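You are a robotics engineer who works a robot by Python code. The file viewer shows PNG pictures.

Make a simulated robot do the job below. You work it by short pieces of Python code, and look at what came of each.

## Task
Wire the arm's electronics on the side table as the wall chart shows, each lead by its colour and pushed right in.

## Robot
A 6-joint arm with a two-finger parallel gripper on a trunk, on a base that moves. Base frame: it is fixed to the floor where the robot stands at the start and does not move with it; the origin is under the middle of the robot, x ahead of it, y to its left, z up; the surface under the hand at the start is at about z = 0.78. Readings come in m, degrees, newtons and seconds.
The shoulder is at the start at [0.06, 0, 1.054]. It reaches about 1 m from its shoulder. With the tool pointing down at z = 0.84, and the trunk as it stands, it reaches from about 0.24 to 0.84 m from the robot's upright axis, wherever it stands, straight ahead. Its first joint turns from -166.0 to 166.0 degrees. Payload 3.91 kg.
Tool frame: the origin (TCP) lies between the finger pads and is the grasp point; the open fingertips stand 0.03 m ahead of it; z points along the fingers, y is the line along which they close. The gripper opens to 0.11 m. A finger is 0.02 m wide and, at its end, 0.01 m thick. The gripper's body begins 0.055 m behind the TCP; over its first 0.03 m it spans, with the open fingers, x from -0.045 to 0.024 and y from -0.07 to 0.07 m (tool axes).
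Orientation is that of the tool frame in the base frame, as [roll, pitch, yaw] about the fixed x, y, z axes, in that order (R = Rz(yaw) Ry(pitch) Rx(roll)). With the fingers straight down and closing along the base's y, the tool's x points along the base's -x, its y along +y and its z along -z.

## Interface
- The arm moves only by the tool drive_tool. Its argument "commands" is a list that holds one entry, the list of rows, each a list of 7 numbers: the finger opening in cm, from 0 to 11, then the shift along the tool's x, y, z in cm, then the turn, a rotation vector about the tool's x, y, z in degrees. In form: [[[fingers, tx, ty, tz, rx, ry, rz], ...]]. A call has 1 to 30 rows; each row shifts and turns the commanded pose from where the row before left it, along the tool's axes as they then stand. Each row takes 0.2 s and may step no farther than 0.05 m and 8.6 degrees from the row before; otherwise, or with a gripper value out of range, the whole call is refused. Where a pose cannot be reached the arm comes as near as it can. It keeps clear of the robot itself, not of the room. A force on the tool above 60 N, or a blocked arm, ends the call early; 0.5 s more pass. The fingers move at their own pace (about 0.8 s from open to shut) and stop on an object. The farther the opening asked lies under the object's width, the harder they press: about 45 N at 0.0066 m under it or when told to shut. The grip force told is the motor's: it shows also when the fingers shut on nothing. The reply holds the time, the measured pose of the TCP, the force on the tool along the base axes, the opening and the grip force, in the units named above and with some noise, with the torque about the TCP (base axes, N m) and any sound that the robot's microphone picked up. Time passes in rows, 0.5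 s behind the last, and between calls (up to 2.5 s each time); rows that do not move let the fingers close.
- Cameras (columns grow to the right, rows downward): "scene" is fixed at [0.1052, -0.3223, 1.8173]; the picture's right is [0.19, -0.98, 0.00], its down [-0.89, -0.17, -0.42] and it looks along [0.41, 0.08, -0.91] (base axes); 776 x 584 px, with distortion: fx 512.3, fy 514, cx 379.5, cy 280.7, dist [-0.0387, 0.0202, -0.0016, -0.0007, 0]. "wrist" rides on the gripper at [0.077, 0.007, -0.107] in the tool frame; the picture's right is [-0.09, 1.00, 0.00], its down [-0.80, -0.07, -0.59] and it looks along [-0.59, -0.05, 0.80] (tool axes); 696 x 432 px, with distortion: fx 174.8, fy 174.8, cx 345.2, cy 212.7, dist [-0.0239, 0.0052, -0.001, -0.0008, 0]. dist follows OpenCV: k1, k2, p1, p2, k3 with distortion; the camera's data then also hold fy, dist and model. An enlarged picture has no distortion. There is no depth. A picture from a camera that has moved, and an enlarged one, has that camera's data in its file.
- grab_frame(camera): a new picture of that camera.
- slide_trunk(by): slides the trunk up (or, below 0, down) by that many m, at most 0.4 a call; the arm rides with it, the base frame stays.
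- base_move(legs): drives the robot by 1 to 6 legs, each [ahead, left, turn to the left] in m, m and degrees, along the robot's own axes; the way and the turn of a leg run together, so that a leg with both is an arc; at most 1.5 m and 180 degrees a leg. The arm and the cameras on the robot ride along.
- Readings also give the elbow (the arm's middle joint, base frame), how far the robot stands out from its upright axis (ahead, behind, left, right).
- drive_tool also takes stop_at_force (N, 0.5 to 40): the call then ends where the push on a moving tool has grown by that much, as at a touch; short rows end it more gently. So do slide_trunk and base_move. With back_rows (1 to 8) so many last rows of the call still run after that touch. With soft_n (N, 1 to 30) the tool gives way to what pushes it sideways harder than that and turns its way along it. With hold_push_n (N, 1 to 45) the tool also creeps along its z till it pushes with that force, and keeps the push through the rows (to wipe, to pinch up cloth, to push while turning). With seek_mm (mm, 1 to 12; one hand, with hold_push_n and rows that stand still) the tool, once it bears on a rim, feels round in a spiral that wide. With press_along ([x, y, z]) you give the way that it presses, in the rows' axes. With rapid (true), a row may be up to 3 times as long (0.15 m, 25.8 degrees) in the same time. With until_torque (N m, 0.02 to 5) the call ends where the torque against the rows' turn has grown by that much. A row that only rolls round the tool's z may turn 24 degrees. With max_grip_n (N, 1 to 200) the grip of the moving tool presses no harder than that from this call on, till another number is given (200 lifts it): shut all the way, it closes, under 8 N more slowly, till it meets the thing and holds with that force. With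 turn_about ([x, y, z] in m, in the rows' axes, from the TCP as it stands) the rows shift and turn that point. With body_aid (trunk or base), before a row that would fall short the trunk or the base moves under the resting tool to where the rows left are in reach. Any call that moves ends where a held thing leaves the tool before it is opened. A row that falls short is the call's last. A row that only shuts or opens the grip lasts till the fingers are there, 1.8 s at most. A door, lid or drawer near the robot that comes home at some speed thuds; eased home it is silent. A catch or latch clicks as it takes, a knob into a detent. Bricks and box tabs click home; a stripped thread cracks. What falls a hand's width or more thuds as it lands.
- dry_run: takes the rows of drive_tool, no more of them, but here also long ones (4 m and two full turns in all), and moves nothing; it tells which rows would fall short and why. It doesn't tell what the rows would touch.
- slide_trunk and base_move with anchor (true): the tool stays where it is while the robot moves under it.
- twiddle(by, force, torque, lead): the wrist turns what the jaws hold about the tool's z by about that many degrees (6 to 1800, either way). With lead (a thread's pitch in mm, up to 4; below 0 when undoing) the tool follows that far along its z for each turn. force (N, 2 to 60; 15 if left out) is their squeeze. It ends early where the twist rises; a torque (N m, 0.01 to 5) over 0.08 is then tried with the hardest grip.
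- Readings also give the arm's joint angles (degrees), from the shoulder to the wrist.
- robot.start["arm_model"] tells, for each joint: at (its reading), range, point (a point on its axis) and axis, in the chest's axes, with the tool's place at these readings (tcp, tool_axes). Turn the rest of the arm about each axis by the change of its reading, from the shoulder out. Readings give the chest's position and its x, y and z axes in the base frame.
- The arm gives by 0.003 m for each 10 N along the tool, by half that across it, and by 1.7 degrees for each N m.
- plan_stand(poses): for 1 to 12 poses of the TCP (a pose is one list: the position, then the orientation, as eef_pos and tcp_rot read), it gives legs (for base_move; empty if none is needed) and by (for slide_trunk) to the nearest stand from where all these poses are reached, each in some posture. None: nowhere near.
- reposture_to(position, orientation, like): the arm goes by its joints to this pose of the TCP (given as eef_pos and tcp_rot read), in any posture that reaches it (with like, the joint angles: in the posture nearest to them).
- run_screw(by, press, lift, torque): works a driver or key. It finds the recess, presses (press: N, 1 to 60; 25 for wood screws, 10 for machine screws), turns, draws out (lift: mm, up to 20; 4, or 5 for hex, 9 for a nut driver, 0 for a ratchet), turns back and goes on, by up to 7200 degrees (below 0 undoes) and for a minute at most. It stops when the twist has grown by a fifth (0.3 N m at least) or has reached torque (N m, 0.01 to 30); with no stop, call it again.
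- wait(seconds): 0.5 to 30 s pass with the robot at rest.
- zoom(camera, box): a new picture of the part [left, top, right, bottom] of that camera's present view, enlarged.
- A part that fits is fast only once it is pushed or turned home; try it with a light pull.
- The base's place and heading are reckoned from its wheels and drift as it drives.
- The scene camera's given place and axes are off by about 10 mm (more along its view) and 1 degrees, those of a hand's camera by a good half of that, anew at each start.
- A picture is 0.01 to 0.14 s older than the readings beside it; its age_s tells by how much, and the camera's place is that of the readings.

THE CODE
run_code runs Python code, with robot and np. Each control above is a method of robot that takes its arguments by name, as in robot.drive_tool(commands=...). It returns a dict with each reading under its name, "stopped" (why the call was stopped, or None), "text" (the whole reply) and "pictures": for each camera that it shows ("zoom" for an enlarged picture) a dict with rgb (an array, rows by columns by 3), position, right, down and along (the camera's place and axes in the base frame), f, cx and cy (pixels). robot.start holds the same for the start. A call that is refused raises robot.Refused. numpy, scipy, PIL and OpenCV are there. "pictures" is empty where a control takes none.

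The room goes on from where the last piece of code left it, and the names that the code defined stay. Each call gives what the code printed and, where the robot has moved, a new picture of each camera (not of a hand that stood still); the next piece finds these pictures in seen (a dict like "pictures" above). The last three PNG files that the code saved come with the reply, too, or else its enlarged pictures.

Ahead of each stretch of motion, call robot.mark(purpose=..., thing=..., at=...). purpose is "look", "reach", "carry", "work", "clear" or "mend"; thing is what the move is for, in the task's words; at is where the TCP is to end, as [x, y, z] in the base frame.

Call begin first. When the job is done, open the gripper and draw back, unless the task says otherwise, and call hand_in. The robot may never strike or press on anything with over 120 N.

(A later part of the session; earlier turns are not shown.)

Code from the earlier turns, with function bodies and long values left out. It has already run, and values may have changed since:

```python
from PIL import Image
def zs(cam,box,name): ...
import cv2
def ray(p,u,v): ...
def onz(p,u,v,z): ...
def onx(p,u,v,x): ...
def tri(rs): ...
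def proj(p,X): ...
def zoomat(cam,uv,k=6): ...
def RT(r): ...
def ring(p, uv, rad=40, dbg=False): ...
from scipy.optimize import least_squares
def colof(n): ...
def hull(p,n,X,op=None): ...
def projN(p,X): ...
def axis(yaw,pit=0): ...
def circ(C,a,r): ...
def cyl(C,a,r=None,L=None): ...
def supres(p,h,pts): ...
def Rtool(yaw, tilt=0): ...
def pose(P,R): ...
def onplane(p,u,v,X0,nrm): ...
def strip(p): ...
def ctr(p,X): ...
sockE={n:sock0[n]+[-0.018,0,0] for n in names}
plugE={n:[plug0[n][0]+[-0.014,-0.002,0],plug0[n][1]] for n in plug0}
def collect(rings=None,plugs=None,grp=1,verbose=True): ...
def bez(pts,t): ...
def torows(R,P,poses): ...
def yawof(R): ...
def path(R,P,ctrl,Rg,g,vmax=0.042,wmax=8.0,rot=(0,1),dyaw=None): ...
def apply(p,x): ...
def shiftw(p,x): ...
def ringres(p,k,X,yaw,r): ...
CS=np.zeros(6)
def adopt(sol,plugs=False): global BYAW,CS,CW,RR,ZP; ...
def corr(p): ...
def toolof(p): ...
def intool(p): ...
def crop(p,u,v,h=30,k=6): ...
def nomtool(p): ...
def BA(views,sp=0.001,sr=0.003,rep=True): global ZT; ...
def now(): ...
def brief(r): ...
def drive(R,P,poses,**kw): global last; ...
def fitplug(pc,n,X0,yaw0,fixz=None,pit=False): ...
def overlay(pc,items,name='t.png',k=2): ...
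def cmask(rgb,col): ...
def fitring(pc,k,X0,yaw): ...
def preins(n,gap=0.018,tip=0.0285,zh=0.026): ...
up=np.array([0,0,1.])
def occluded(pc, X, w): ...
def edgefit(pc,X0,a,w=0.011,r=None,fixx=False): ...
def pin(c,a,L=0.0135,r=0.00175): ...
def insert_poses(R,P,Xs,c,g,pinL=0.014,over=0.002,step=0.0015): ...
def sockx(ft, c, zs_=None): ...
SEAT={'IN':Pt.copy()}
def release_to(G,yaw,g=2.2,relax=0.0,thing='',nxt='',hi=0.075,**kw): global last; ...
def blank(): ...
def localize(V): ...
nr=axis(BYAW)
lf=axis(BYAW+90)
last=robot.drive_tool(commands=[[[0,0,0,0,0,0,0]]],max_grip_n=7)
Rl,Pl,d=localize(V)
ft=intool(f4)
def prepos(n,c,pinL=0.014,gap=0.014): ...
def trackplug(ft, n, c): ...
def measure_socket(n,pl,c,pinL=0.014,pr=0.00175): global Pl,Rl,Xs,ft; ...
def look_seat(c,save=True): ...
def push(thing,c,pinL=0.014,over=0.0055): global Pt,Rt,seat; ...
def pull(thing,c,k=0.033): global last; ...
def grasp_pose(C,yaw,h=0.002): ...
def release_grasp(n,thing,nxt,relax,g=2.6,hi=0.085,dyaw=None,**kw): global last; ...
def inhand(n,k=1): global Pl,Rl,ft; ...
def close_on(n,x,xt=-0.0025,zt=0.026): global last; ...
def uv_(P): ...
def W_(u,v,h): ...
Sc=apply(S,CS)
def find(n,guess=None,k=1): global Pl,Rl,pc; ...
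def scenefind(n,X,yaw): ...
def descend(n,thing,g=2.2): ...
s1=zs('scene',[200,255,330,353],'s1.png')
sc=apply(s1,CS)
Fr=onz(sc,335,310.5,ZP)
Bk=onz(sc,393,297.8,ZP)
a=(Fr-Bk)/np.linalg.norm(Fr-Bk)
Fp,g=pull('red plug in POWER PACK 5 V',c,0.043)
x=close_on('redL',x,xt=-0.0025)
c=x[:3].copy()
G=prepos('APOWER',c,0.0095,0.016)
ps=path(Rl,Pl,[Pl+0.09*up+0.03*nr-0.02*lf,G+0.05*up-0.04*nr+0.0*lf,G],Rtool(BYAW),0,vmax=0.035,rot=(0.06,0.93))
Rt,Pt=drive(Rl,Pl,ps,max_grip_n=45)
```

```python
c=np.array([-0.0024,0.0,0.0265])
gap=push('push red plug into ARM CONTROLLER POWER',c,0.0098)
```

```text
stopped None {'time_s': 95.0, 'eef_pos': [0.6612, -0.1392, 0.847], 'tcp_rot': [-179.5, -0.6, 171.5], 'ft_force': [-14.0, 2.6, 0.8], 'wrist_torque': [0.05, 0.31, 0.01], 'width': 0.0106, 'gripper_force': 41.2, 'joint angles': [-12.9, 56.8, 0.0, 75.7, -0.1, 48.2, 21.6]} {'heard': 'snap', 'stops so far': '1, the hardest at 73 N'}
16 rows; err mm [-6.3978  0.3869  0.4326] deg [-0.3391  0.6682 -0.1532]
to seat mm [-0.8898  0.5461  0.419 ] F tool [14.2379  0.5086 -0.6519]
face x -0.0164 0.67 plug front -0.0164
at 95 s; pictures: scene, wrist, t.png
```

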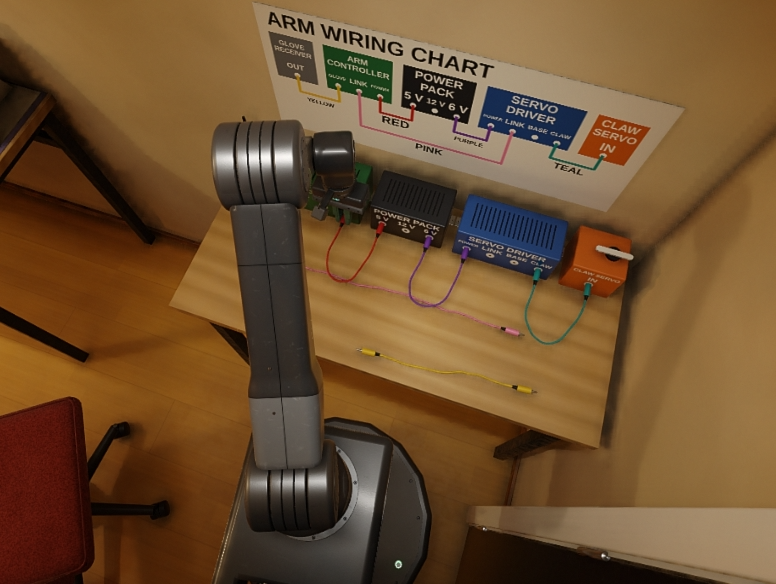

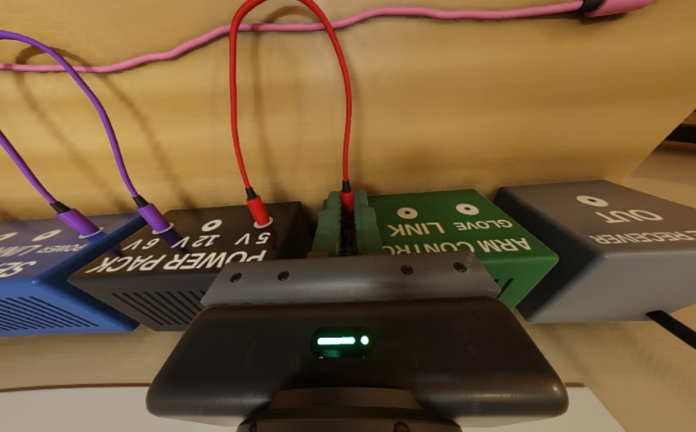

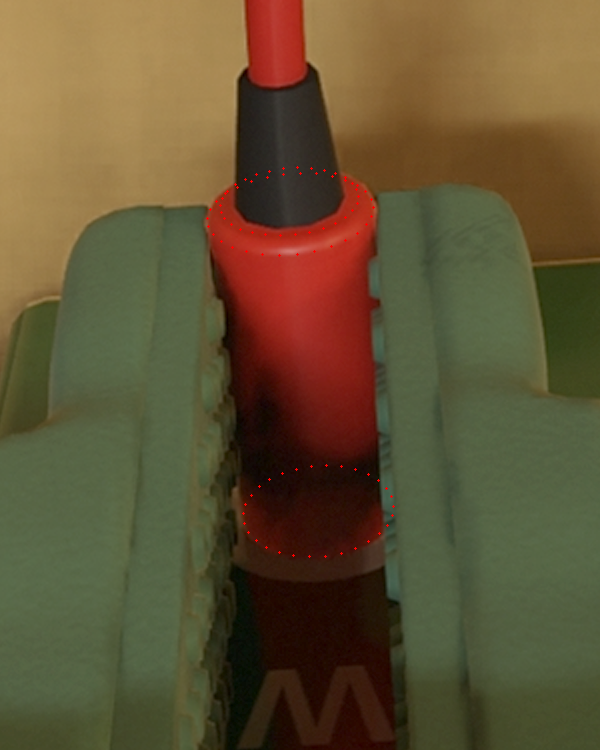

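```python
Wf=corr(robot.grab_frame(camera='wrist')['pictures']['wrist'])
C,yw=plugE['pinkL'];print('boot expected at px',proj(Wf,C-0.019*axis(yw)))
Fp,g=pull('red plug in ARM CONTROLLER POWER',c,0.043)
if Fp>1.5 and g<0.0008:
    SEAT['APOWER']=Pt.copy()
    Rt,Pt=release_grasp('pinkL','red plug in ARM CONTROLLER POWER','pink lead, left plug',Fp*0.03+0.05,g=2.6)
    x=inhand('pinkL')
```

```text
boot expected at px [592.1275   2.1366]
pull 0.81 [-4.0279  0.8018  0.151 ] None None
face x -0.0167 0.73 plug front -0.0164
stopped None {'time_s': 96.7, 'eef_pos': [0.6612, -0.1401, 0.8466], 'tcp_rot': [-179.6, -0.2, 171.6], 'ft_force': [0.0, -0.2, -0.4], 'wrist_torque': [0.01, 0.01, -0.01], 'width': 0.0257, 'gripper_force': 0.1, 'joint angles': [-13.1, 56.4, 0.0, 76.6, -0.5, 47.3, 22.0]} {'stops so far': '1, the hardest at 73 N'}
stopped None {'time_s': 100.6, 'eef_pos': [0.5747, 0.0562, 0.8117], 'tcp_rot': [-179.9, 0.1, -99.5], 'ft_force': [0.0, 0.3, 0.4], 'wrist_torque': [0.01, -0.02, 0.04], 'width': 0.0257, 'gripper_force': 0.0, 'joint angles': [-35.3, 58.0, 0.0, 81.4, 0.0, 40.3, -45.2]} {'stops so far': '1, the hardest at 73 N'}
17 rows; err mm [0.76   0.0783 0.7183] deg [ 0.1401 -0.0971  0.0063]
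['GLOVE'] [0.5745 0.0557 0.8115] d [ 0.2547  0.7161 -0.7931] tip height 0.0019
plug [ -0.0017   0.0007   0.0262 179.6409] 1.74 free (array([ -0.0019,   0.0007,   0.0264, 179.6226]), np.float64(1.7376242136142133))
at 101 s; pictures: scene, wrist, t.png
```

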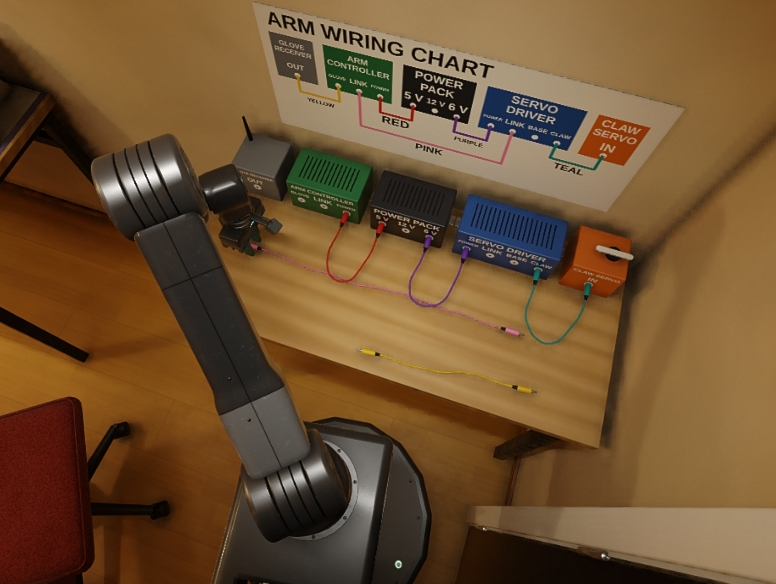

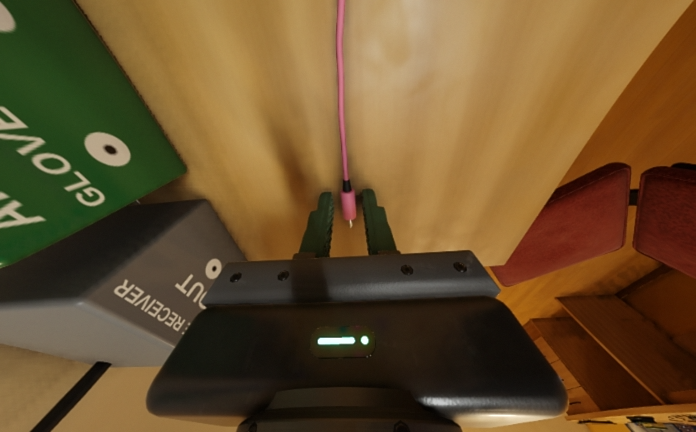

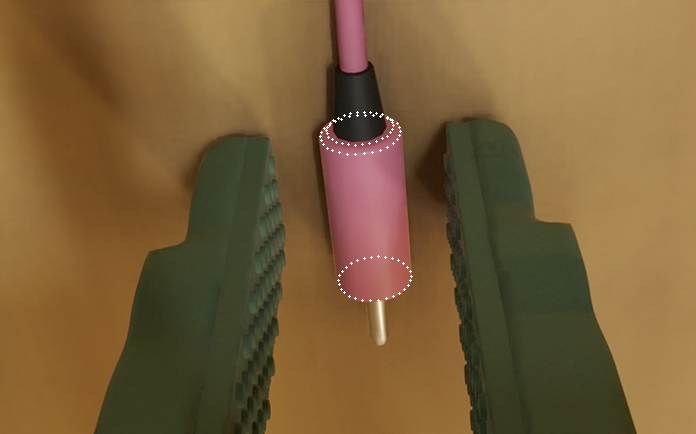

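```python
x=close_on('pinkL',x,xt=-0.0022);c=x[:3].copy()
assert 0.0105<last['width']<0.0128 and abs(x[3]-180)<2
G=prepos('ALINK',c,0.014,0.014)
ps=path(Rl,Pl,[Pl+0.065*up,G+0.025*up-0.02*nr+0.09*lf,G+0.005*up-0.015*nr+0.015*lf,G],Rtool(BYAW),0,vmax=0.035,rot=(0.06,0.8))
robot.mark(purpose='carry',thing='pink lead to ARM CONTROLLER LINK',at=list(map(float,prepos('ALINK',c,0,0))))
Rt,Pt=drive(Rl,Pl,ps,max_grip_n=45)
measure_socket('ALINK','pinkL',c)
```

```text
stopped None {'time_s': 101.9, 'eef_pos': [0.5743, 0.0564, 0.8119], 'tcp_rot': [-179.6, 0.0, -99.5], 'ft_force': [0.6, -1.7, 1.6], 'wrist_torque': [-0.08, 0.0, 0.04], 'width': 0.0116, 'gripper_force': 9.7, 'joint angles': [-35.5, 58.0, 0.0, 81.6, -0.4, 40.0, -44.6]} {'mean force': [0.19, -0.16, 0.34], 'stops so far': '1, the hardest at 73 N'}
['GLOVE'] [0.574  0.0559 0.8116] d [ 0.1732  0.1661 -0.6406] tip height 0.002
plug [ -0.0018   0.0001   0.0263 180.2067] 2.32 free (array([ -0.0021,   0.0001,   0.0268, 180.067 ]), np.float64(2.2850529438251606))
stopped None {'time_s': 105.3, 'eef_pos': [0.6438, -0.0841, 0.8449], 'tcp_rot': [179.7, -0.2, 171.6], 'ft_force': [-0.3, -0.7, 0.9], 'wrist_torque': [-0.01, 0.02, -0.01], 'width': 0.0108, 'gripper_force': 40.9, 'joint angles': [-19.0, 55.9, 0.0, 78.1, 0.4, 46.0, 27.2]} {'stops so far': '1, the hardest at 73 N'}
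15 rows; err mm [ 0.1944 -2.2325 -1.3089] deg [ 0.1791  0.2527 -0.0102]
['OUT', 'GLOVE', '12V'] d [ 0.6515  0.8379 -0.0511] [ 0.0801  0.001  -0.0134]
pred [-0.0429  0.0013  0.0247] meas [-0.0429  0.0013  0.0247] 0.04 free [-0.0436  0.0012  0.0255] 0.028 plug [-0.0018  0.0001  0.0263] now [-0.0019 -0.      0.0263]
at 105 s; pictures: scene, wrist, t.png
```

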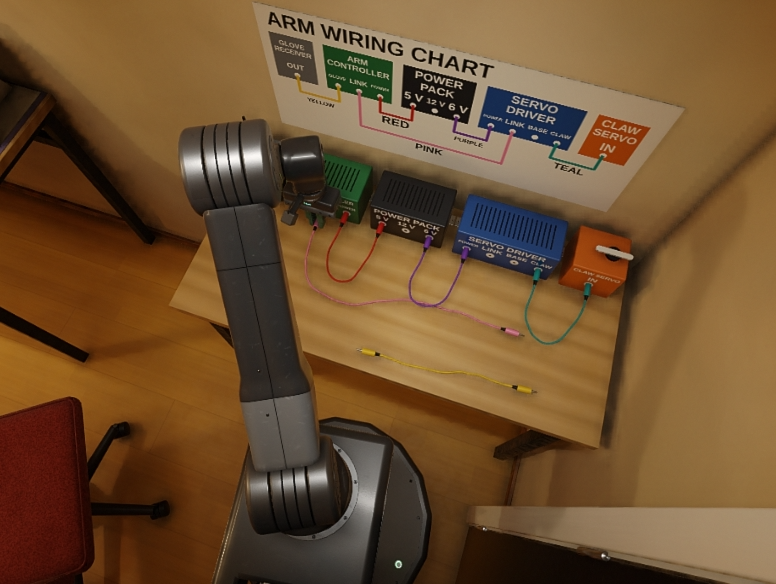

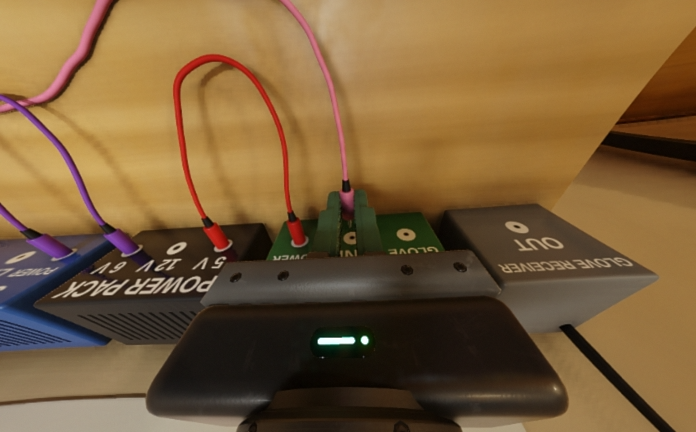

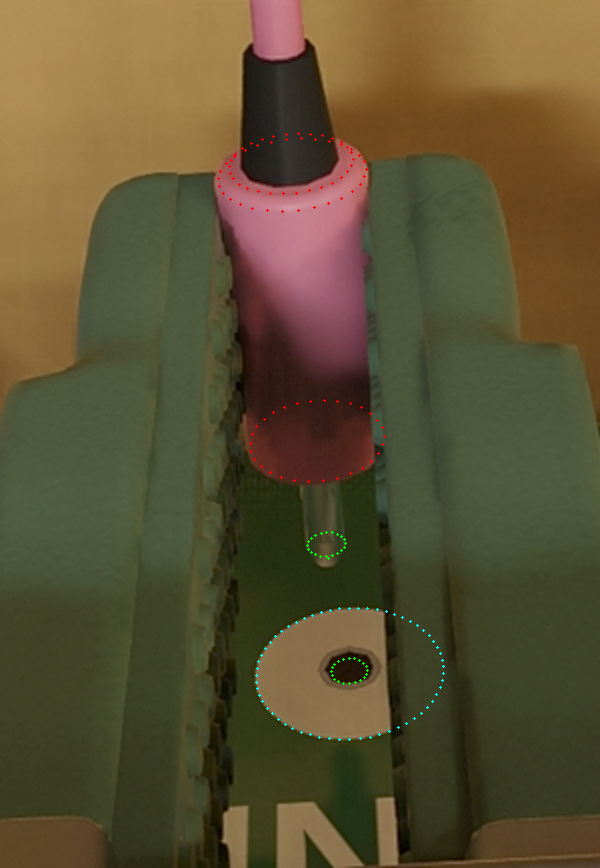

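```python
c=np.array([-0.0021,0,0.0263])
gap=push('push pink plug into ARM CONTROLLER LINK',c)
xs,e,pcs=scenefind('pinkR',*plugE['pinkR']);print(plugE['pinkR'])
Image.fromarray(pcs['rgb']).save('s1.png')
```

```text
stopped None {'time_s': 109.2, 'eef_pos': [0.6691, -0.0853, 0.8468], 'tcp_rot': [-180.0, -0.7, 171.6], 'ft_force': [-13.9, 2.9, 2.0], 'wrist_torque': [0.09, 0.34, 0.01], 'width': 0.0108, 'gripper_force': 41.2, 'joint angles': [-17.8, 58.2, 0.0, 72.2, 0.3, 50.2, 26.1]} {'heard': 'snap', 'stops so far': '1, the hardest at 73 N'}
18 rows; err mm [-6.1222 -0.1321  1.1239] deg [-0.0595  0.7101 -0.0458]
to seat mm [-0.5518  1.0179  1.1145] F tool [14.1969  0.8466 -1.8306]
face x -0.016 0.56 plug front -0.0161
scene pinkR [  0.4758  -0.5405   0.7853 -98.8541] 0.44
[array([ 0.4768, -0.5402,  0.7853]), np.float64(-98.34412712607178)]
at 109 s; pictures: scene, wrist, t.png, s1.png
```

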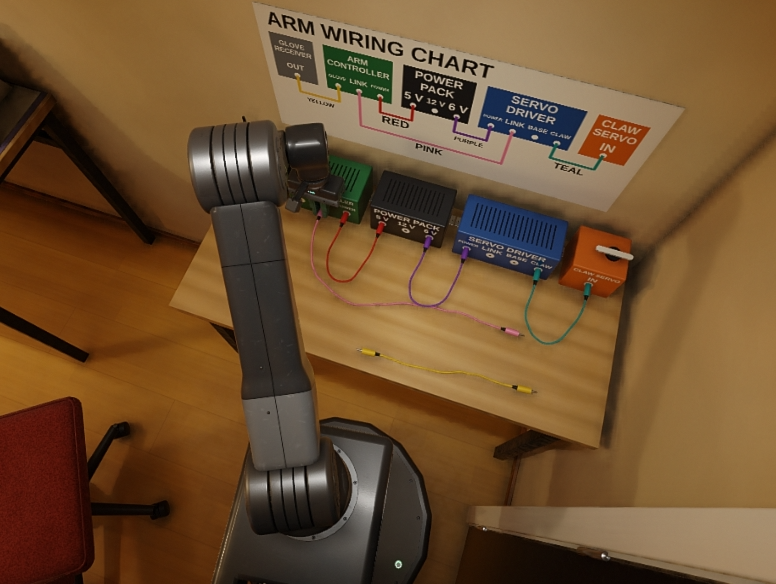

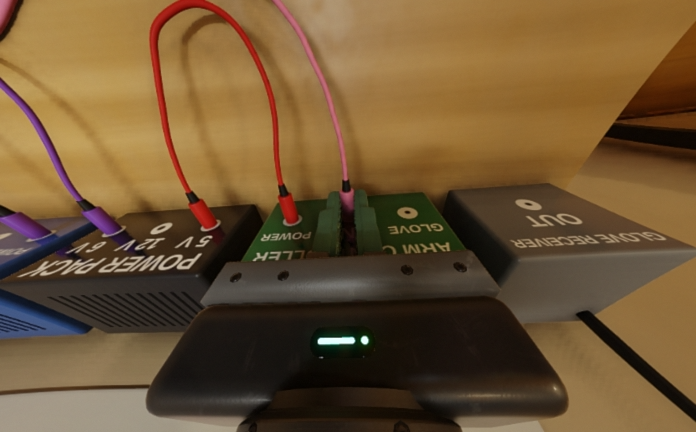

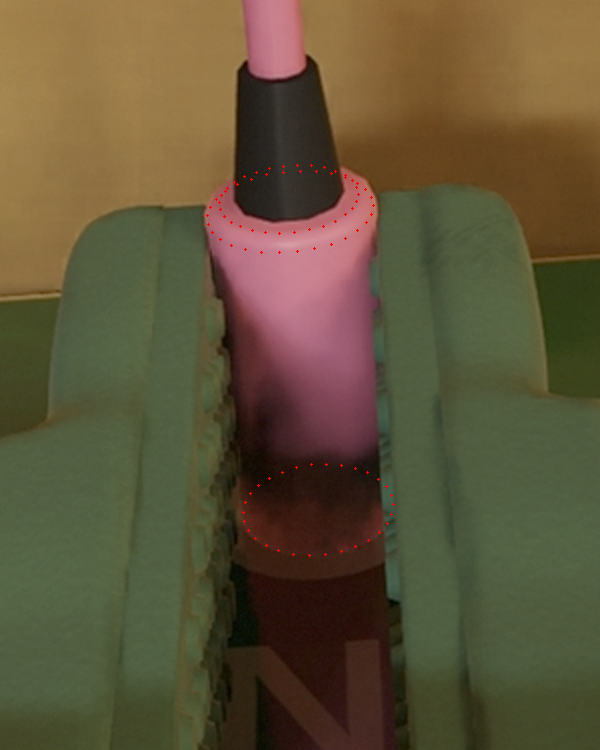

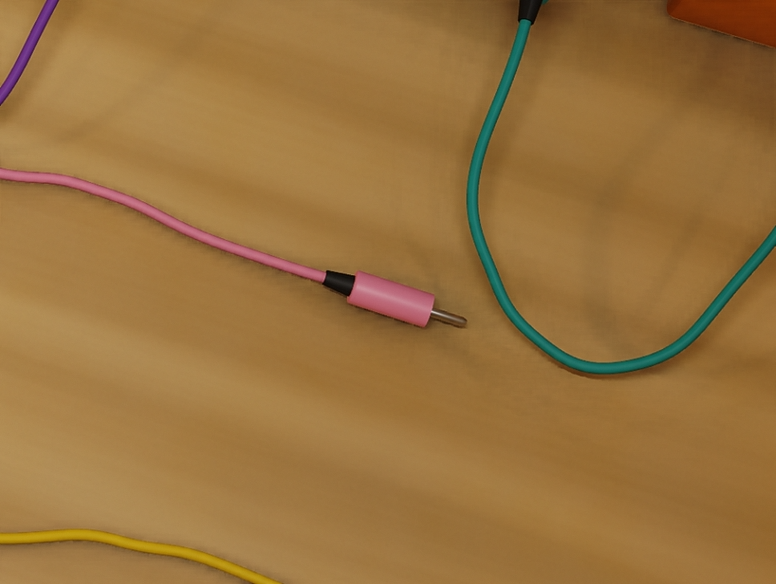

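```python
plugE['pinkR']=[xs[:3].copy(),xs[3]]
Fp,g=pull('pink plug in ARM CONTROLLER LINK',c,0.043)
if Fp>1.5 and g<0.0008:
    SEAT['ALINK']=Pt.copy()
    Rt,Pt=release_grasp('pinkR','pink plug in ARM CONTROLLER LINK','pink lead, second plug',Fp*0.03+0.05,g=2.5,hi=0.12)
    x=inhand('pinkR')
```

```text
pull 0.8 [-4.8923  1.2245  1.4374] None None
face x -0.0163 0.58 plug front -0.0161
stopped None {'time_s': 110.9, 'eef_pos': [0.6689, -0.0851, 0.8465], 'tcp_rot': [-179.7, -0.1, 171.7], 'ft_force': [0.2, 0.4, 0.4], 'wrist_torque': [0.0, -0.02, 0.0], 'width': 0.0248, 'gripper_force': 0.1, 'joint angles': [-18.1, 57.8, 0.0, 73.1, -0.2, 49.2, 26.7]} {'stops so far': '1, the hardest at 73 N'}
stopped None {'time_s': 115.6, 'eef_pos': [0.4752, -0.5383, 0.81], 'tcp_rot': [-180.0, -0.1, 81.0], 'ft_force': [0.4, -0.7, 0.0], 'wrist_torque': [0.0, 0.01, -0.01], 'width': 0.0248, 'gripper_force': 0.1, 'joint angles': [34.4, 55.7, 0.0, 88.4, 0.2, 35.8, 64.6]} {'stops so far': '1, the hardest at 73 N'}
19 rows; err mm [-2.4096  0.061  -1.638 ] deg [ 0.2002  0.0804 -0.1226]
['BASE'] [ 0.474  -0.5388  0.8099] d [ 0.0673 -1.3865 -0.0764] tip height 0.0003
plug [ -0.0006   0.0019   0.0246 181.0171] 4.39 free (array([ -0.002 ,   0.0018,   0.0269, 181.0813]), np.float64(4.392127099383462))
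at 116 s; pictures: scene, wrist, t.png
```

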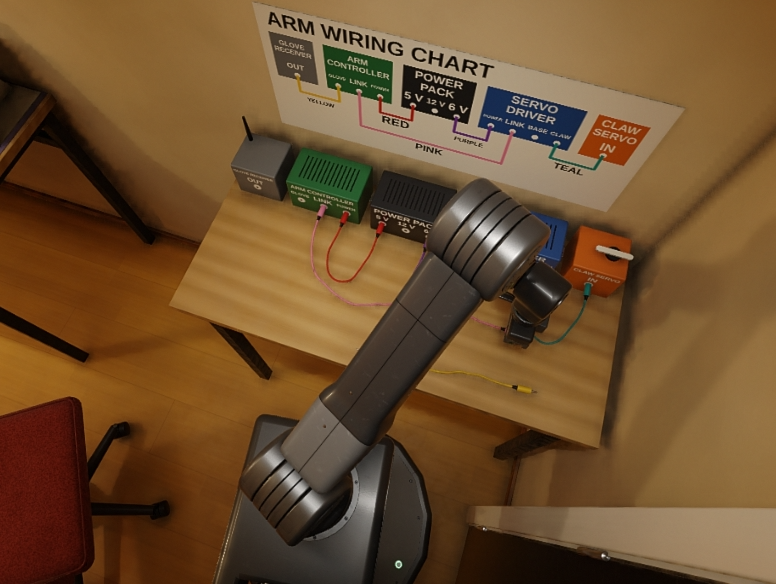

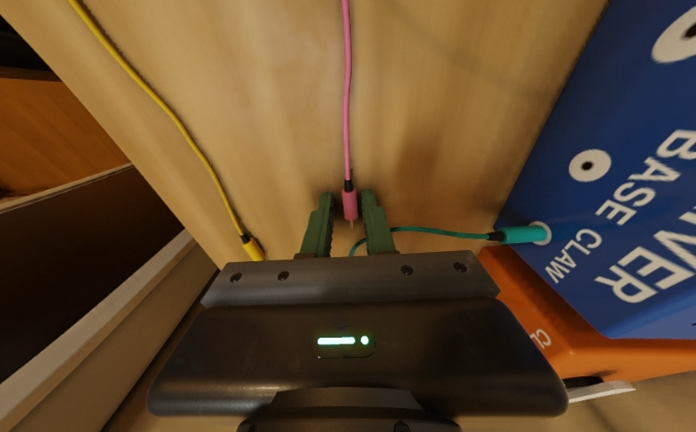

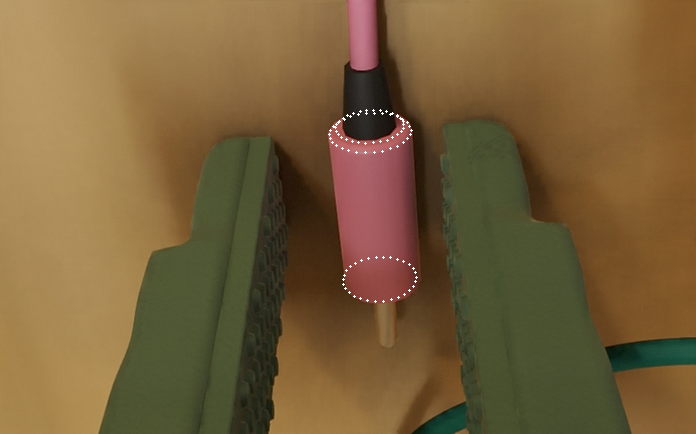

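```python
_cm=cmask
def cmask(rgb,col):
    if col!='pink': return _cm(rgb,col)
    hsv=cv2.cvtColor(cv2.GaussianBlur(rgb,(0,0),0.8).astype(np.float32)/255,cv2.COLOR_RGB2HSV);h,s,v=hsv[...,0]/2,hsv[...,1]*255,hsv[...,2]*255
    return (((h>=158)|(h<=6))&(s>50)&(s<200)&(v>50)).astype(np.uint8)
x=inhand('pinkR')
x=close_on('pinkR',x,xt=-0.0025);c=x[:3].copy()
assert 0.0105<last['width']<0.0128 and abs(x[3]-180)<2.5
G=prepos('SLINK',c,0.014,0.014)
ps=path(Rl,Pl,[Pl+0.06*up+0.01*lf,G+0.02*up-0.06*nr-0.035*lf,G+0.003*up-0.02*nr-0.003*lf,G],Rtool(BYAW),0,vmax=0.035,rot=(0.08,0.92))
robot.mark(purpose='carry',thing='pink lead to SERVO DRIVER LINK',at=list(map(float,prepos('SLINK',c,0,0))))
Rt,Pt=drive(Rl,Pl,ps,max_grip_n=45)
measure_socket('SLINK','pinkR',c)
```

```text
['BASE'] [ 0.474  -0.5388  0.8099] d [ 0.0799 -1.3965 -0.0877] tip height 0.0003
plug [ -0.001    0.0021   0.0246 180.0223] 1.41 free (array([  0.0007,   0.0022,   0.0222, 180.0902]), np.float64(1.5111102239771574))
stopped None {'time_s': 116.9, 'eef_pos': [0.4776, -0.5379, 0.812], 'tcp_rot': [180.0, -0.4, 81.0], 'ft_force': [-0.5, 0.0, 0.3], 'wrist_torque': [0.02, 0.02, 0.0], 'width': 0.0116, 'gripper_force': 9.0, 'joint angles': [34.4, 55.6, 0.0, 88.1, 0.8, 36.3, 64.1]} {'stops so far': '1, the hardest at 73 N'}
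['BASE'] [ 0.4762 -0.538   0.8114] d [-0.1599 -0.7467 -1.4697] tip height 0.0018
plug [ -0.0023   0.0001   0.0261 179.191 ] 2.07 free (array([ -0.0009,   0.0003,   0.024 , 179.2312]), np.float64(2.0331004412358737))
stopped None {'time_s': 120.2, 'eef_pos': [0.5886, -0.4655, 0.8435], 'tcp_rot': [-179.5, 0.1, 171.8], 'ft_force': [-0.9, -0.5, -0.6], 'wrist_torque': [0.01, -0.03, 0.01], 'width': 0.011, 'gripper_force': 44.7, 'joint angles': [21.3, 55.5, 0.0, 79.2, -0.6, 45.0, -12.6]} {'stops so far': '1, the hardest at 73 N'}
14 rows; err mm [ 1.3761  2.0312 -0.5742] deg [-0.4575  0.0297  0.1713]
['12V'] d [-0.9556 -0.9697 -0.2629] [-0.0155  0.0148 -0.0071]
pred [-0.044  -0.0009  0.0253] meas [-0.044  -0.0012  0.0254] 0.026 free [-0.0442 -0.0012  0.0255] 0.026 plug [-0.0023  0.0001  0.0261] now [-0.0022  0.0001  0.0261]
at 120 s; pictures: scene, wrist, t.png
```

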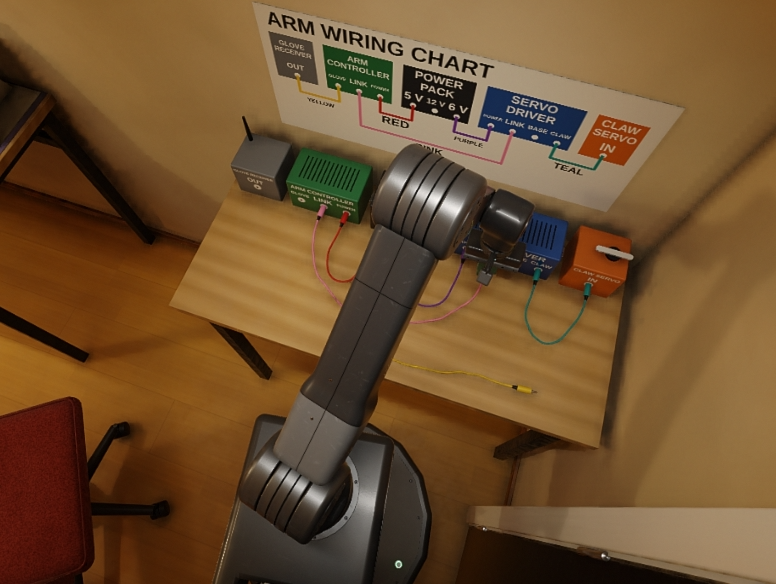

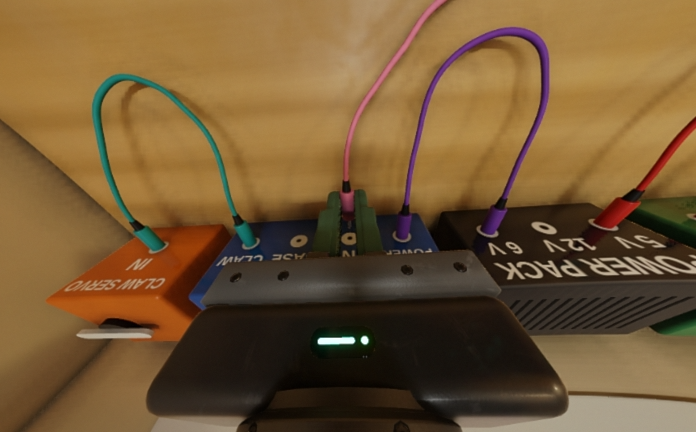

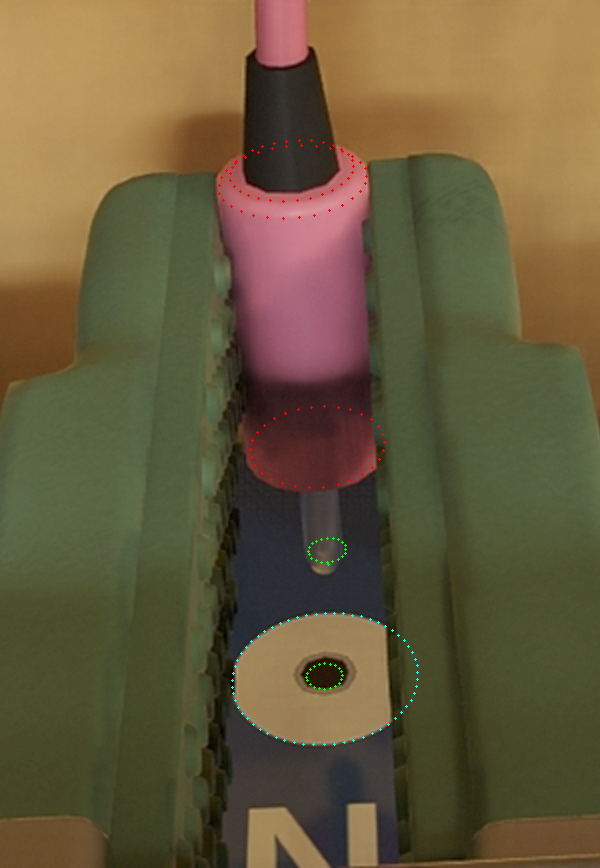

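```python
c=np.array([-0.0023,-0.0002,0.0261])
gap=push('push pink plug into SERVO DRIVER LINK',c)
```

```text
stopped None {'time_s': 123.9, 'eef_pos': [0.6144, -0.4704, 0.8454], 'tcp_rot': [179.7, -0.6, 171.6], 'ft_force': [-15.3, 3.5, 2.0], 'wrist_torque': [0.1, 0.36, 0.06], 'width': 0.011, 'gripper_force': 45.0, 'joint angles': [21.0, 58.1, 0.0, 72.8, 0.2, 49.9, -12.5]} {'heard': 'snap', 'stops so far': '1, the hardest at 73 N'}
18 rows; err mm [-6.3775  3.1481  0.7908] deg [ 0.3797  0.6737 -0.0955]
to seat mm [-1.2785 -2.1963  0.7641] F tool [15.6709  1.2382 -1.7968]
face x -0.0167 0.45 plug front -0.0163
at 124 s; pictures: scene, wrist, t.png
```

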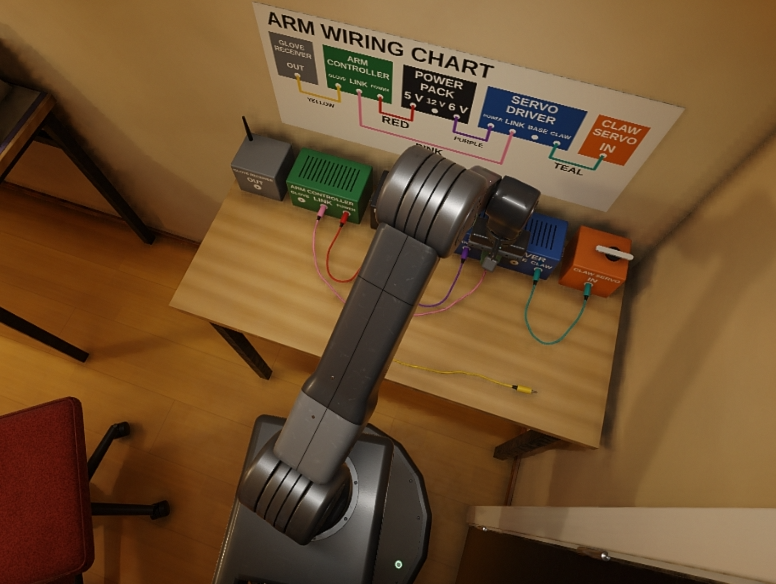

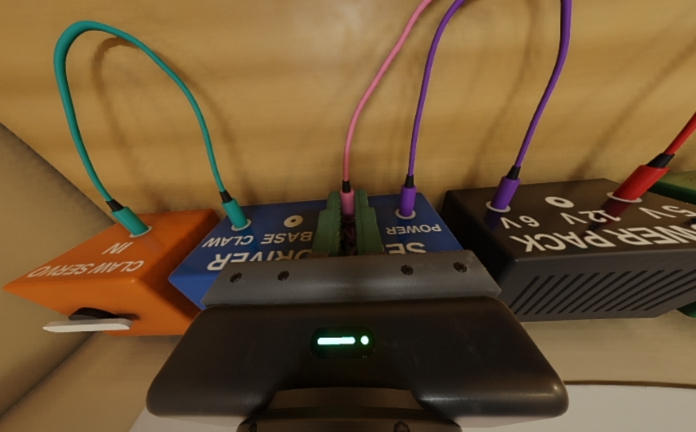

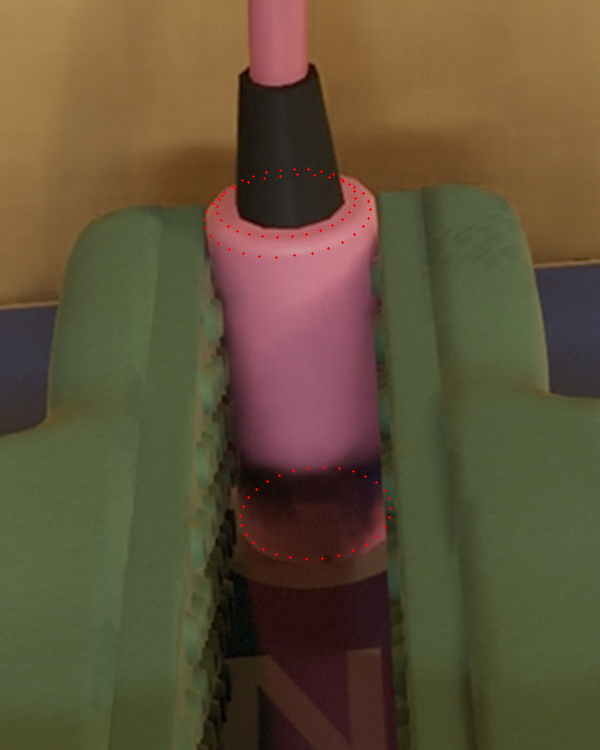

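```python
Fp,g=pull('pink plug in SERVO DRIVER LINK',c,0.041)
print(plugE['yellowL'])
if Fp>1.5 and g<0.001:
    SEAT['SLINK']=Pt.copy()
    Rt,Pt=release_grasp('yellowL','pink plug in SERVO DRIVER LINK','yellow lead, left plug',Fp*0.03+0.05,g=2.6,hi=0.11)
    x=inhand('yellowL')
    s1=zs('scene',[420,210,560,315],'s1.png')
```

```text
pull 0.83 [-1.8997  0.8822  0.6804] None None
face x -0.0169 0.49 plug front -0.0163
[array([ 0.3781, -0.2501,  0.7853]), np.float64(86.03305351577957)]
stopped None {'time_s': 125.6, 'eef_pos': [0.6128, -0.4711, 0.8447], 'tcp_rot': [179.8, 0.2, 171.5], 'ft_force': [-0.8, -0.1, -0.1], 'wrist_torque': [0.0, -0.02, 0.01], 'width': 0.0255, 'gripper_force': 0.0, 'joint angles': [21.2, 57.6, 0.0, 73.8, 0.3, 48.4, -12.8]} {'stops so far': '1, the hardest at 73 N'}
stopped None {'time_s': 129.6, 'eef_pos': [0.38, -0.2502, 0.8119], 'tcp_rot': [179.8, 0.3, -93.8], 'ft_force': [0.7, -0.4, -0.6], 'wrist_torque': [0.0, 0.02, 0.02], 'width': 0.0255, 'gripper_force': 0.0, 'joint angles': [-3.6, 47.5, 0.0, 125.4, 2.1, 7.2, -84.6]} {'stops so far': '1, the hardest at 73 N'}
18 rows; err mm [1.8816 3.809  1.3871] deg [0.2921 0.0369 0.1731]
[] [ 0.3798 -0.2493  0.813 ] d [0. 0. 0.] tip height 0.0034
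Traceback (most recent call last):
  File "code34", line 33, in inhand
    x,e,h=fitplug(ft,n,[0,0,0.025],180,fixz=Pl[2]-ZP);print('plug',x,round(e,2),'free',fitplug(ft,n,[0,0,0.025],180)[:2])
          ~~~~~~~^^^^^^^^^^^^^^^^^^^^^^^^^^^^^^^^^^^^
  File "code18", line 7, in fitplug
    s=least_squares(lambda x:supres(pc,h,cyl(np.r_[x[:2],fixz],axis(x[2]))),np.r_[X0[:2],yaw0],x_scale=[.001,.001,1],loss='soft_l1');x=np.r_[s.x[:2],fixz,s.x[2]]
  File "code18", line 7, in <lambda>
    s=least_squares(lambda x:supres(pc,h,cyl(np.r_[x[:2],fixz],axis(x[2]))),np.r_[X0[:2],yaw0],x_scale=[.001,.001,1],loss='soft_l1');x=np.r_[s.x[:2],fixz,s.x[2]]
                             ~~~~~~^^^^^^^^^^^^^^^^^^^^^^^^^^^^^^^^^^^^^^^^
  File "code8", line 45, in supres
    return (projN(p,pts)@DIRS.T).max(0)-((h@DIRS.T).max(0)+0.4)
                                          ~^~~~~~~
ValueError: matmul: Input operand 0 does not have enough dimensions (has 0, gufunc core with signature (n?,k),(k,m?)->(n?,m?) requires 1)
at 130 s; pictures: scene, wrist, t.png
```

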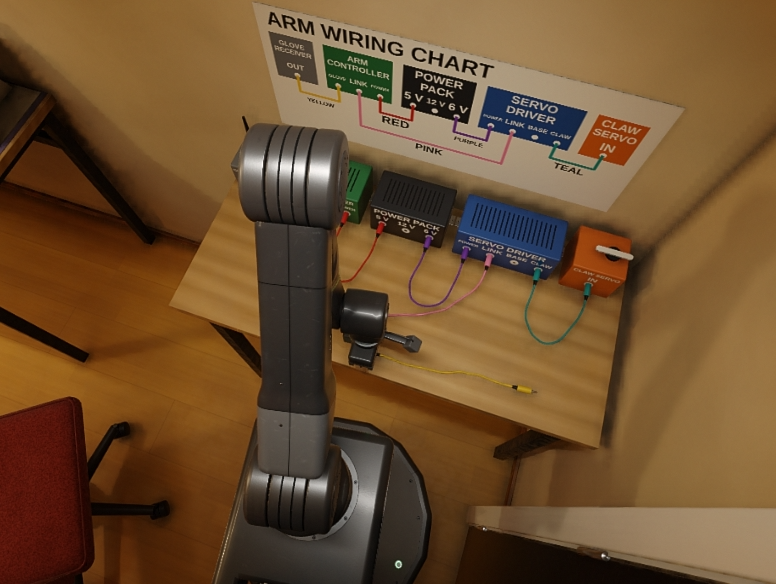

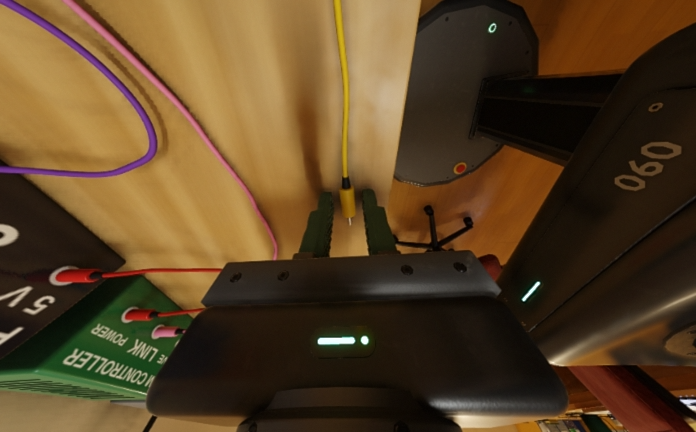

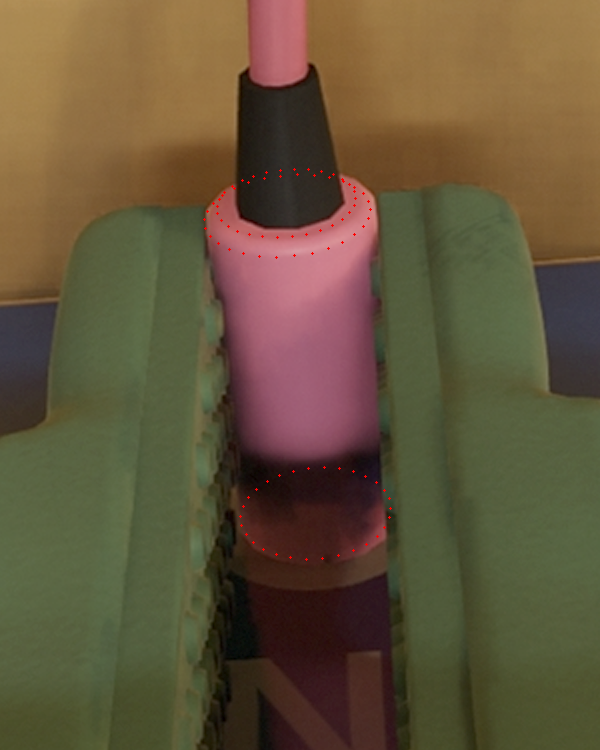

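```python
hsv=cv2.cvtColor(cv2.GaussianBlur(ft['rgb'],(0,0),0.8).astype(np.float32)/255,cv2.COLOR_RGB2HSV)
for row in (160,220,270): print(row,[(u,round(float(hsv[row,u,0]/2),1),int(hsv[row,u,1]*255),int(hsv[row,u,2]*255)) for u in range(305,430,12)])
Image.fromarray(np.hstack([ft['rgb'][:,200:520],np.repeat((hsv[:,200:520,1:2]*255).astype(np.uint8),3,2)])).save('t.png')
def seatcheck(pairs):
    out={}
    for sn,pl in pairs:
        X=sockE[sn]-0.014*nr
        pc=apply(zoomat('scene',proj(Sc,X))[0],CS);h=hull(pc,pl,X)
        if h is None: print(sn,'hidden');continue
        s=least_squares(lambda x:supres(pc,h,cyl(X+x[0]*nr+x[1]*lf,nr)),[0,0],x_scale=[.001,.001],loss='soft_l1')
        print(sn,pl,'depth error mm',s.x*1000,round(np.std(s.fun),2))
        u,v=proj(pc,X).astype(int);out[sn]=cv2.resize(pc['rgb'][v-75:v+75,u-60:u+60],None,fx=2,fy=2,interpolation=cv2.INTER_CUBIC)
    return out
o=seatcheck([('6V','purpleL'),('SPOWER','purpleR'),('SLINK','pinkR'),('CLAW','tealL'),('IN','tealR')])
Image.fromarray(np.hstack(list(o.values()))).save('s1.png')
```

```text
160 [(305, 13.2, 180, 48), (317, 15.0, 232, 46), (329, 19.1, 252, 117), (341, 20.7, 251, 138), (353, 20.8, 237, 150), (365, 20.7, 219, 153), (377, 20.6, 246, 142), (389, 19.9, 254, 125), (401, 15.3, 212, 66), (413, 12.9, 185, 48), (425, 14.4, 219, 29)]
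220 [(305, 14.2, 179, 84), (317, 14.0, 186, 82), (329, 16.2, 247, 67), (341, 17.7, 252, 106), (353, 18.3, 246, 125), (365, 18.3, 225, 139), (377, 18.6, 225, 140), (389, 18.4, 249, 130), (401, 17.7, 250, 122), (413, 14.2, 170, 85), (425, 14.5, 175, 93)]
270 [(305, 14.8, 194, 106), (317, 14.6, 191, 104), (329, 14.2, 188, 100), (341, 17.2, 247, 99), (353, 18.7, 246, 124), (365, 18.9, 238, 136), (377, 19.1, 213, 148), (389, 19.8, 240, 143), (401, 19.5, 251, 136), (413, 14.6, 174, 111), (425, 15.0, 175, 116)]
6V purpleL depth error mm [ 0.0321 -0.0134] 0.56
SPOWER purpleR depth error mm [0.1288 0.0092] 0.83
SLINK pinkR depth error mm [0.5054 0.2294] 1.24
CLAW tealL depth error mm [0.2604 0.0985] 0.66
IN tealR depth error mm [0.1533 0.2255] 0.54
at 130 s; pictures: t.png, s1.png
```

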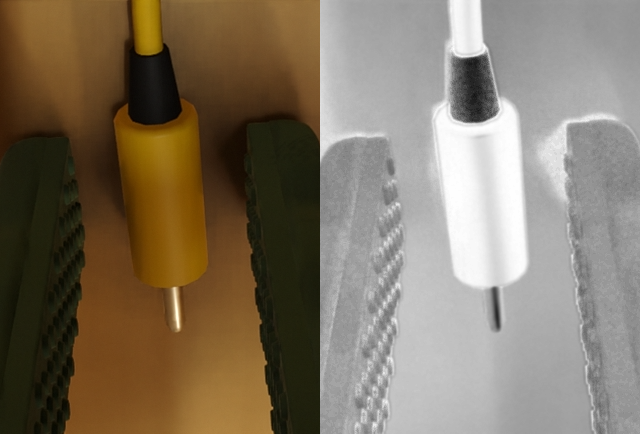

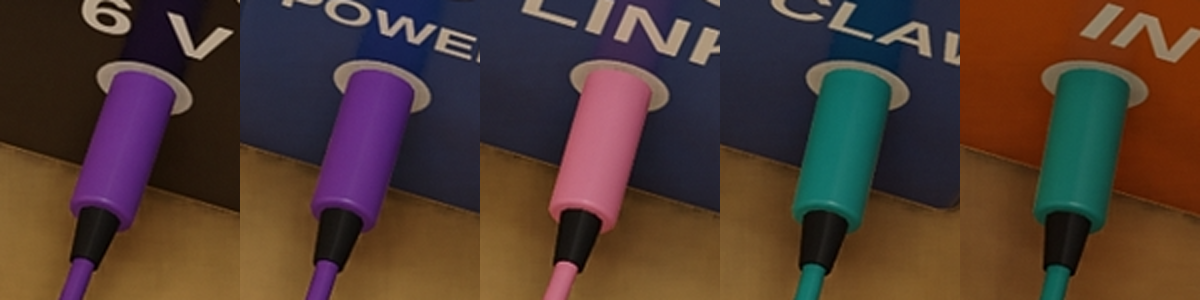

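```python
_cm2=cmask
def cmask(rgb,col):
    if col!='yellow': return _cm2(rgb,col)
    hsv=cv2.cvtColor(cv2.GaussianBlur(rgb,(0,0),0.8).astype(np.float32)/255,cv2.COLOR_RGB2HSV);h,s,v=hsv[...,0]/2,hsv[...,1]*255,hsv[...,2]*255
    sc=s+12*h;w=(h>10)&(h<30)&(v>78)
    return ((sc>np.median(sc[w])+48)&w).astype(np.uint8)
WHO={'IN':'tealR','CLAW':'tealL','SPOWER':'purpleR','6V':'purpleL','5V':'redR','APOWER':'redL','ALINK':'pinkL','SLINK':'pinkR'}
def zcheck(socks):
    # height error of the reported pose, from plugs already seated
    Wc=corr(robot.grab_frame(camera='wrist')['pictures']['wrist']);obs=[]
    for sn in socks:
        X=sockE[sn]-0.014*nr;pc=corr(zoomat('wrist',proj(Wc,X))[0]);h=hull(pc,WHO[sn],X)
        if h is not None: obs.append((pc,h,X))
    f=lambda d:np.concatenate([d[:3]/0.0015,d[3:]/0.002]+[supres(shiftw(pc,d),h,cyl(X,nr))[::4]/3 for pc,h,X in obs])
    s=least_squares(f,np.zeros(6),x_scale=[.001]*6,loss='soft_l1');print('zcheck',len(obs),s.x[:3]*1000);return s.x
x=inhand('yellowL');d=zcheck(['5V','APOWER'])
x,e,h=fitplug(ft,'yellowL',[0,0,0.025],180,fixz=Pl[2]+d[2]-ZP);print(x,e)
assert e<4 and abs(d[2])<0.002
x=close_on('yellowL',x,xt=-0.0025,zt=0.0258);d=zcheck(['5V','APOWER'])
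x,e,h=fitplug(ft,'yellowL',[0,0,0.025],180,fixz=Pl[2]+d[2]-ZP);print(x,e);c=x[:3].copy()
```

```text
[] [ 0.3798 -0.2493  0.813 ] d [0. 0. 0.] tip height 0.0034
plug [ -0.0001   0.0002   0.0277 179.6039] 1.55 free (array([  0.0007,   0.0002,   0.0264, 179.5788]), np.float64(1.6304223053151279))
zcheck 2 [-0.3824 -0.1215 -2.0489]
[  0.0012   0.0002   0.0256 179.5661] 1.6894903505325325
Traceback (most recent call last):
  File "code55", line 19, in <module>
    assert e<4 and abs(d[2])<0.002
           ^^^^^^^^^^^^^^^^^^^^^^^
AssertionError
at 130 s; pictures: t.png
```

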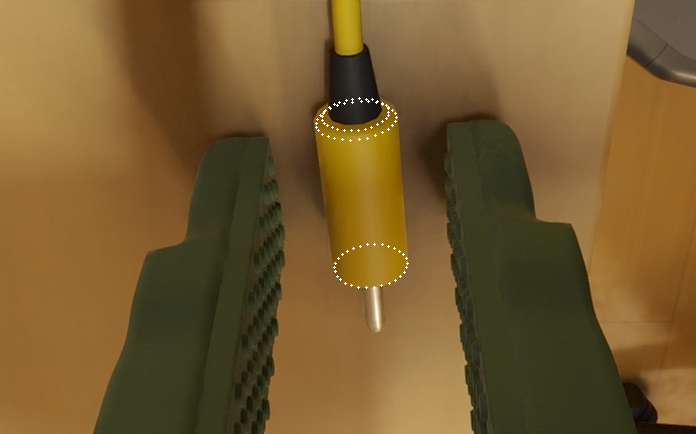

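```python
x=close_on('yellowL',np.array([0.0007,0.0002,0.0264,180]),xt=-0.0023,zt=0.026);d=zcheck(['5V','APOWER'])
zf=fitplug(ft,'yellowL',[0,0,0.025],180)[0][2]
zs_=[Pl[2]-ZP,last['eef_pos'][2]-ZP,Pl[2]+d[2]-ZP,zf];print(zs_)
x,e,h=fitplug(ft,'yellowL',[0,0,0.025],180,fixz=np.average(zs_,weights=[1,1,2,1]));print(x,e);c=x[:3].copy()
Pl=Pl+np.r_[d[:2],c[2]-zs_[0]]
print('table corner',uv_(onz(Sc,169,305,ZP-0.006)))
G=prepos('OUT',c,0.014,0.014)
ps=path(Rl,Pl,[Pl+0.09*up+0.01*lf,W_(0.56,-0.27,0.045),W_(0.72,-0.29,0.04),W_(0.668,-0.16,0.04),G],Rtool(BYAW),0,vmax=0.036,rot=(0.3,0.95))
for p in ps: print(uv_(p[2]),round(yawof(p[1])))
print(robot.dry_run(commands=[torows(Rl,Pl,ps)])['text'])
```

```text
stopped None {'time_s': 131.9, 'eef_pos': [0.3797, -0.2541, 0.8113], 'tcp_rot': [-179.9, 0.1, -93.8], 'ft_force': [0.2, -0.4, 1.9], 'wrist_torque': [0.03, 0.02, -0.02], 'width': 0.0114, 'gripper_force': 8.2, 'joint angles': [-2.9, 47.6, 0.0, 125.7, 0.6, 6.5, -83.7]} {'stops so far': '1, the hardest at 73 N'}
[] [ 0.3782 -0.2538  0.8119] d [0. 0. 0.] tip height 0.0023
plug [ -0.0034  -0.       0.0266 180.3432] 1.87 free (array([ -0.0034,  -0.    ,   0.0267, 180.3438]), np.float64(1.8621395908743579))
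zcheck 2 [ 0.4751 -0.1018 -1.0471]
[np.float64(0.026622014224355617), np.float64(0.02598730556504969), np.float64(0.02557493463512961), np.float64(0.02665389376453449)]
[ -0.003    0.       0.0261 180.3374] 1.9140903124498307
table corner [ 0.7402 -0.3211 -0.0303]
[ 0.291  -0.2805  0.0137] 86
[ 0.3087 -0.28    0.0317] 86
[ 0.3418 -0.2791  0.0443] 86
[ 0.3768 -0.2779  0.0503] 86
[ 0.4123 -0.2764  0.053 ] 86
[ 0.4477 -0.2744  0.0538] 85
[ 0.4832 -0.2714  0.0534] 78
[ 0.5164 -0.2675  0.0522] 71
[ 0.5449 -0.2628  0.0507] 63
[ 0.5708 -0.2569  0.049 ] 55
[ 0.5948 -0.2492  0.0472] 47
[ 0.6173 -0.2388  0.0453] 39
[ 0.6375 -0.2247  0.0434] 31
[ 0.6538 -0.2055  0.0416] 23
[ 0.6644 -0.1812  0.0401] 15
[ 0.669  -0.1527  0.0387] 7
[ 0.6686 -0.1193  0.0375] -1
[ 0.6655 -0.0839  0.0363] -7
[ 0.6631 -0.0584  0.0353] -8
[ 0.6623 -0.046   0.0348] -8
every row is in reach
at 132 s; pictures: scene, wrist, t.png
```

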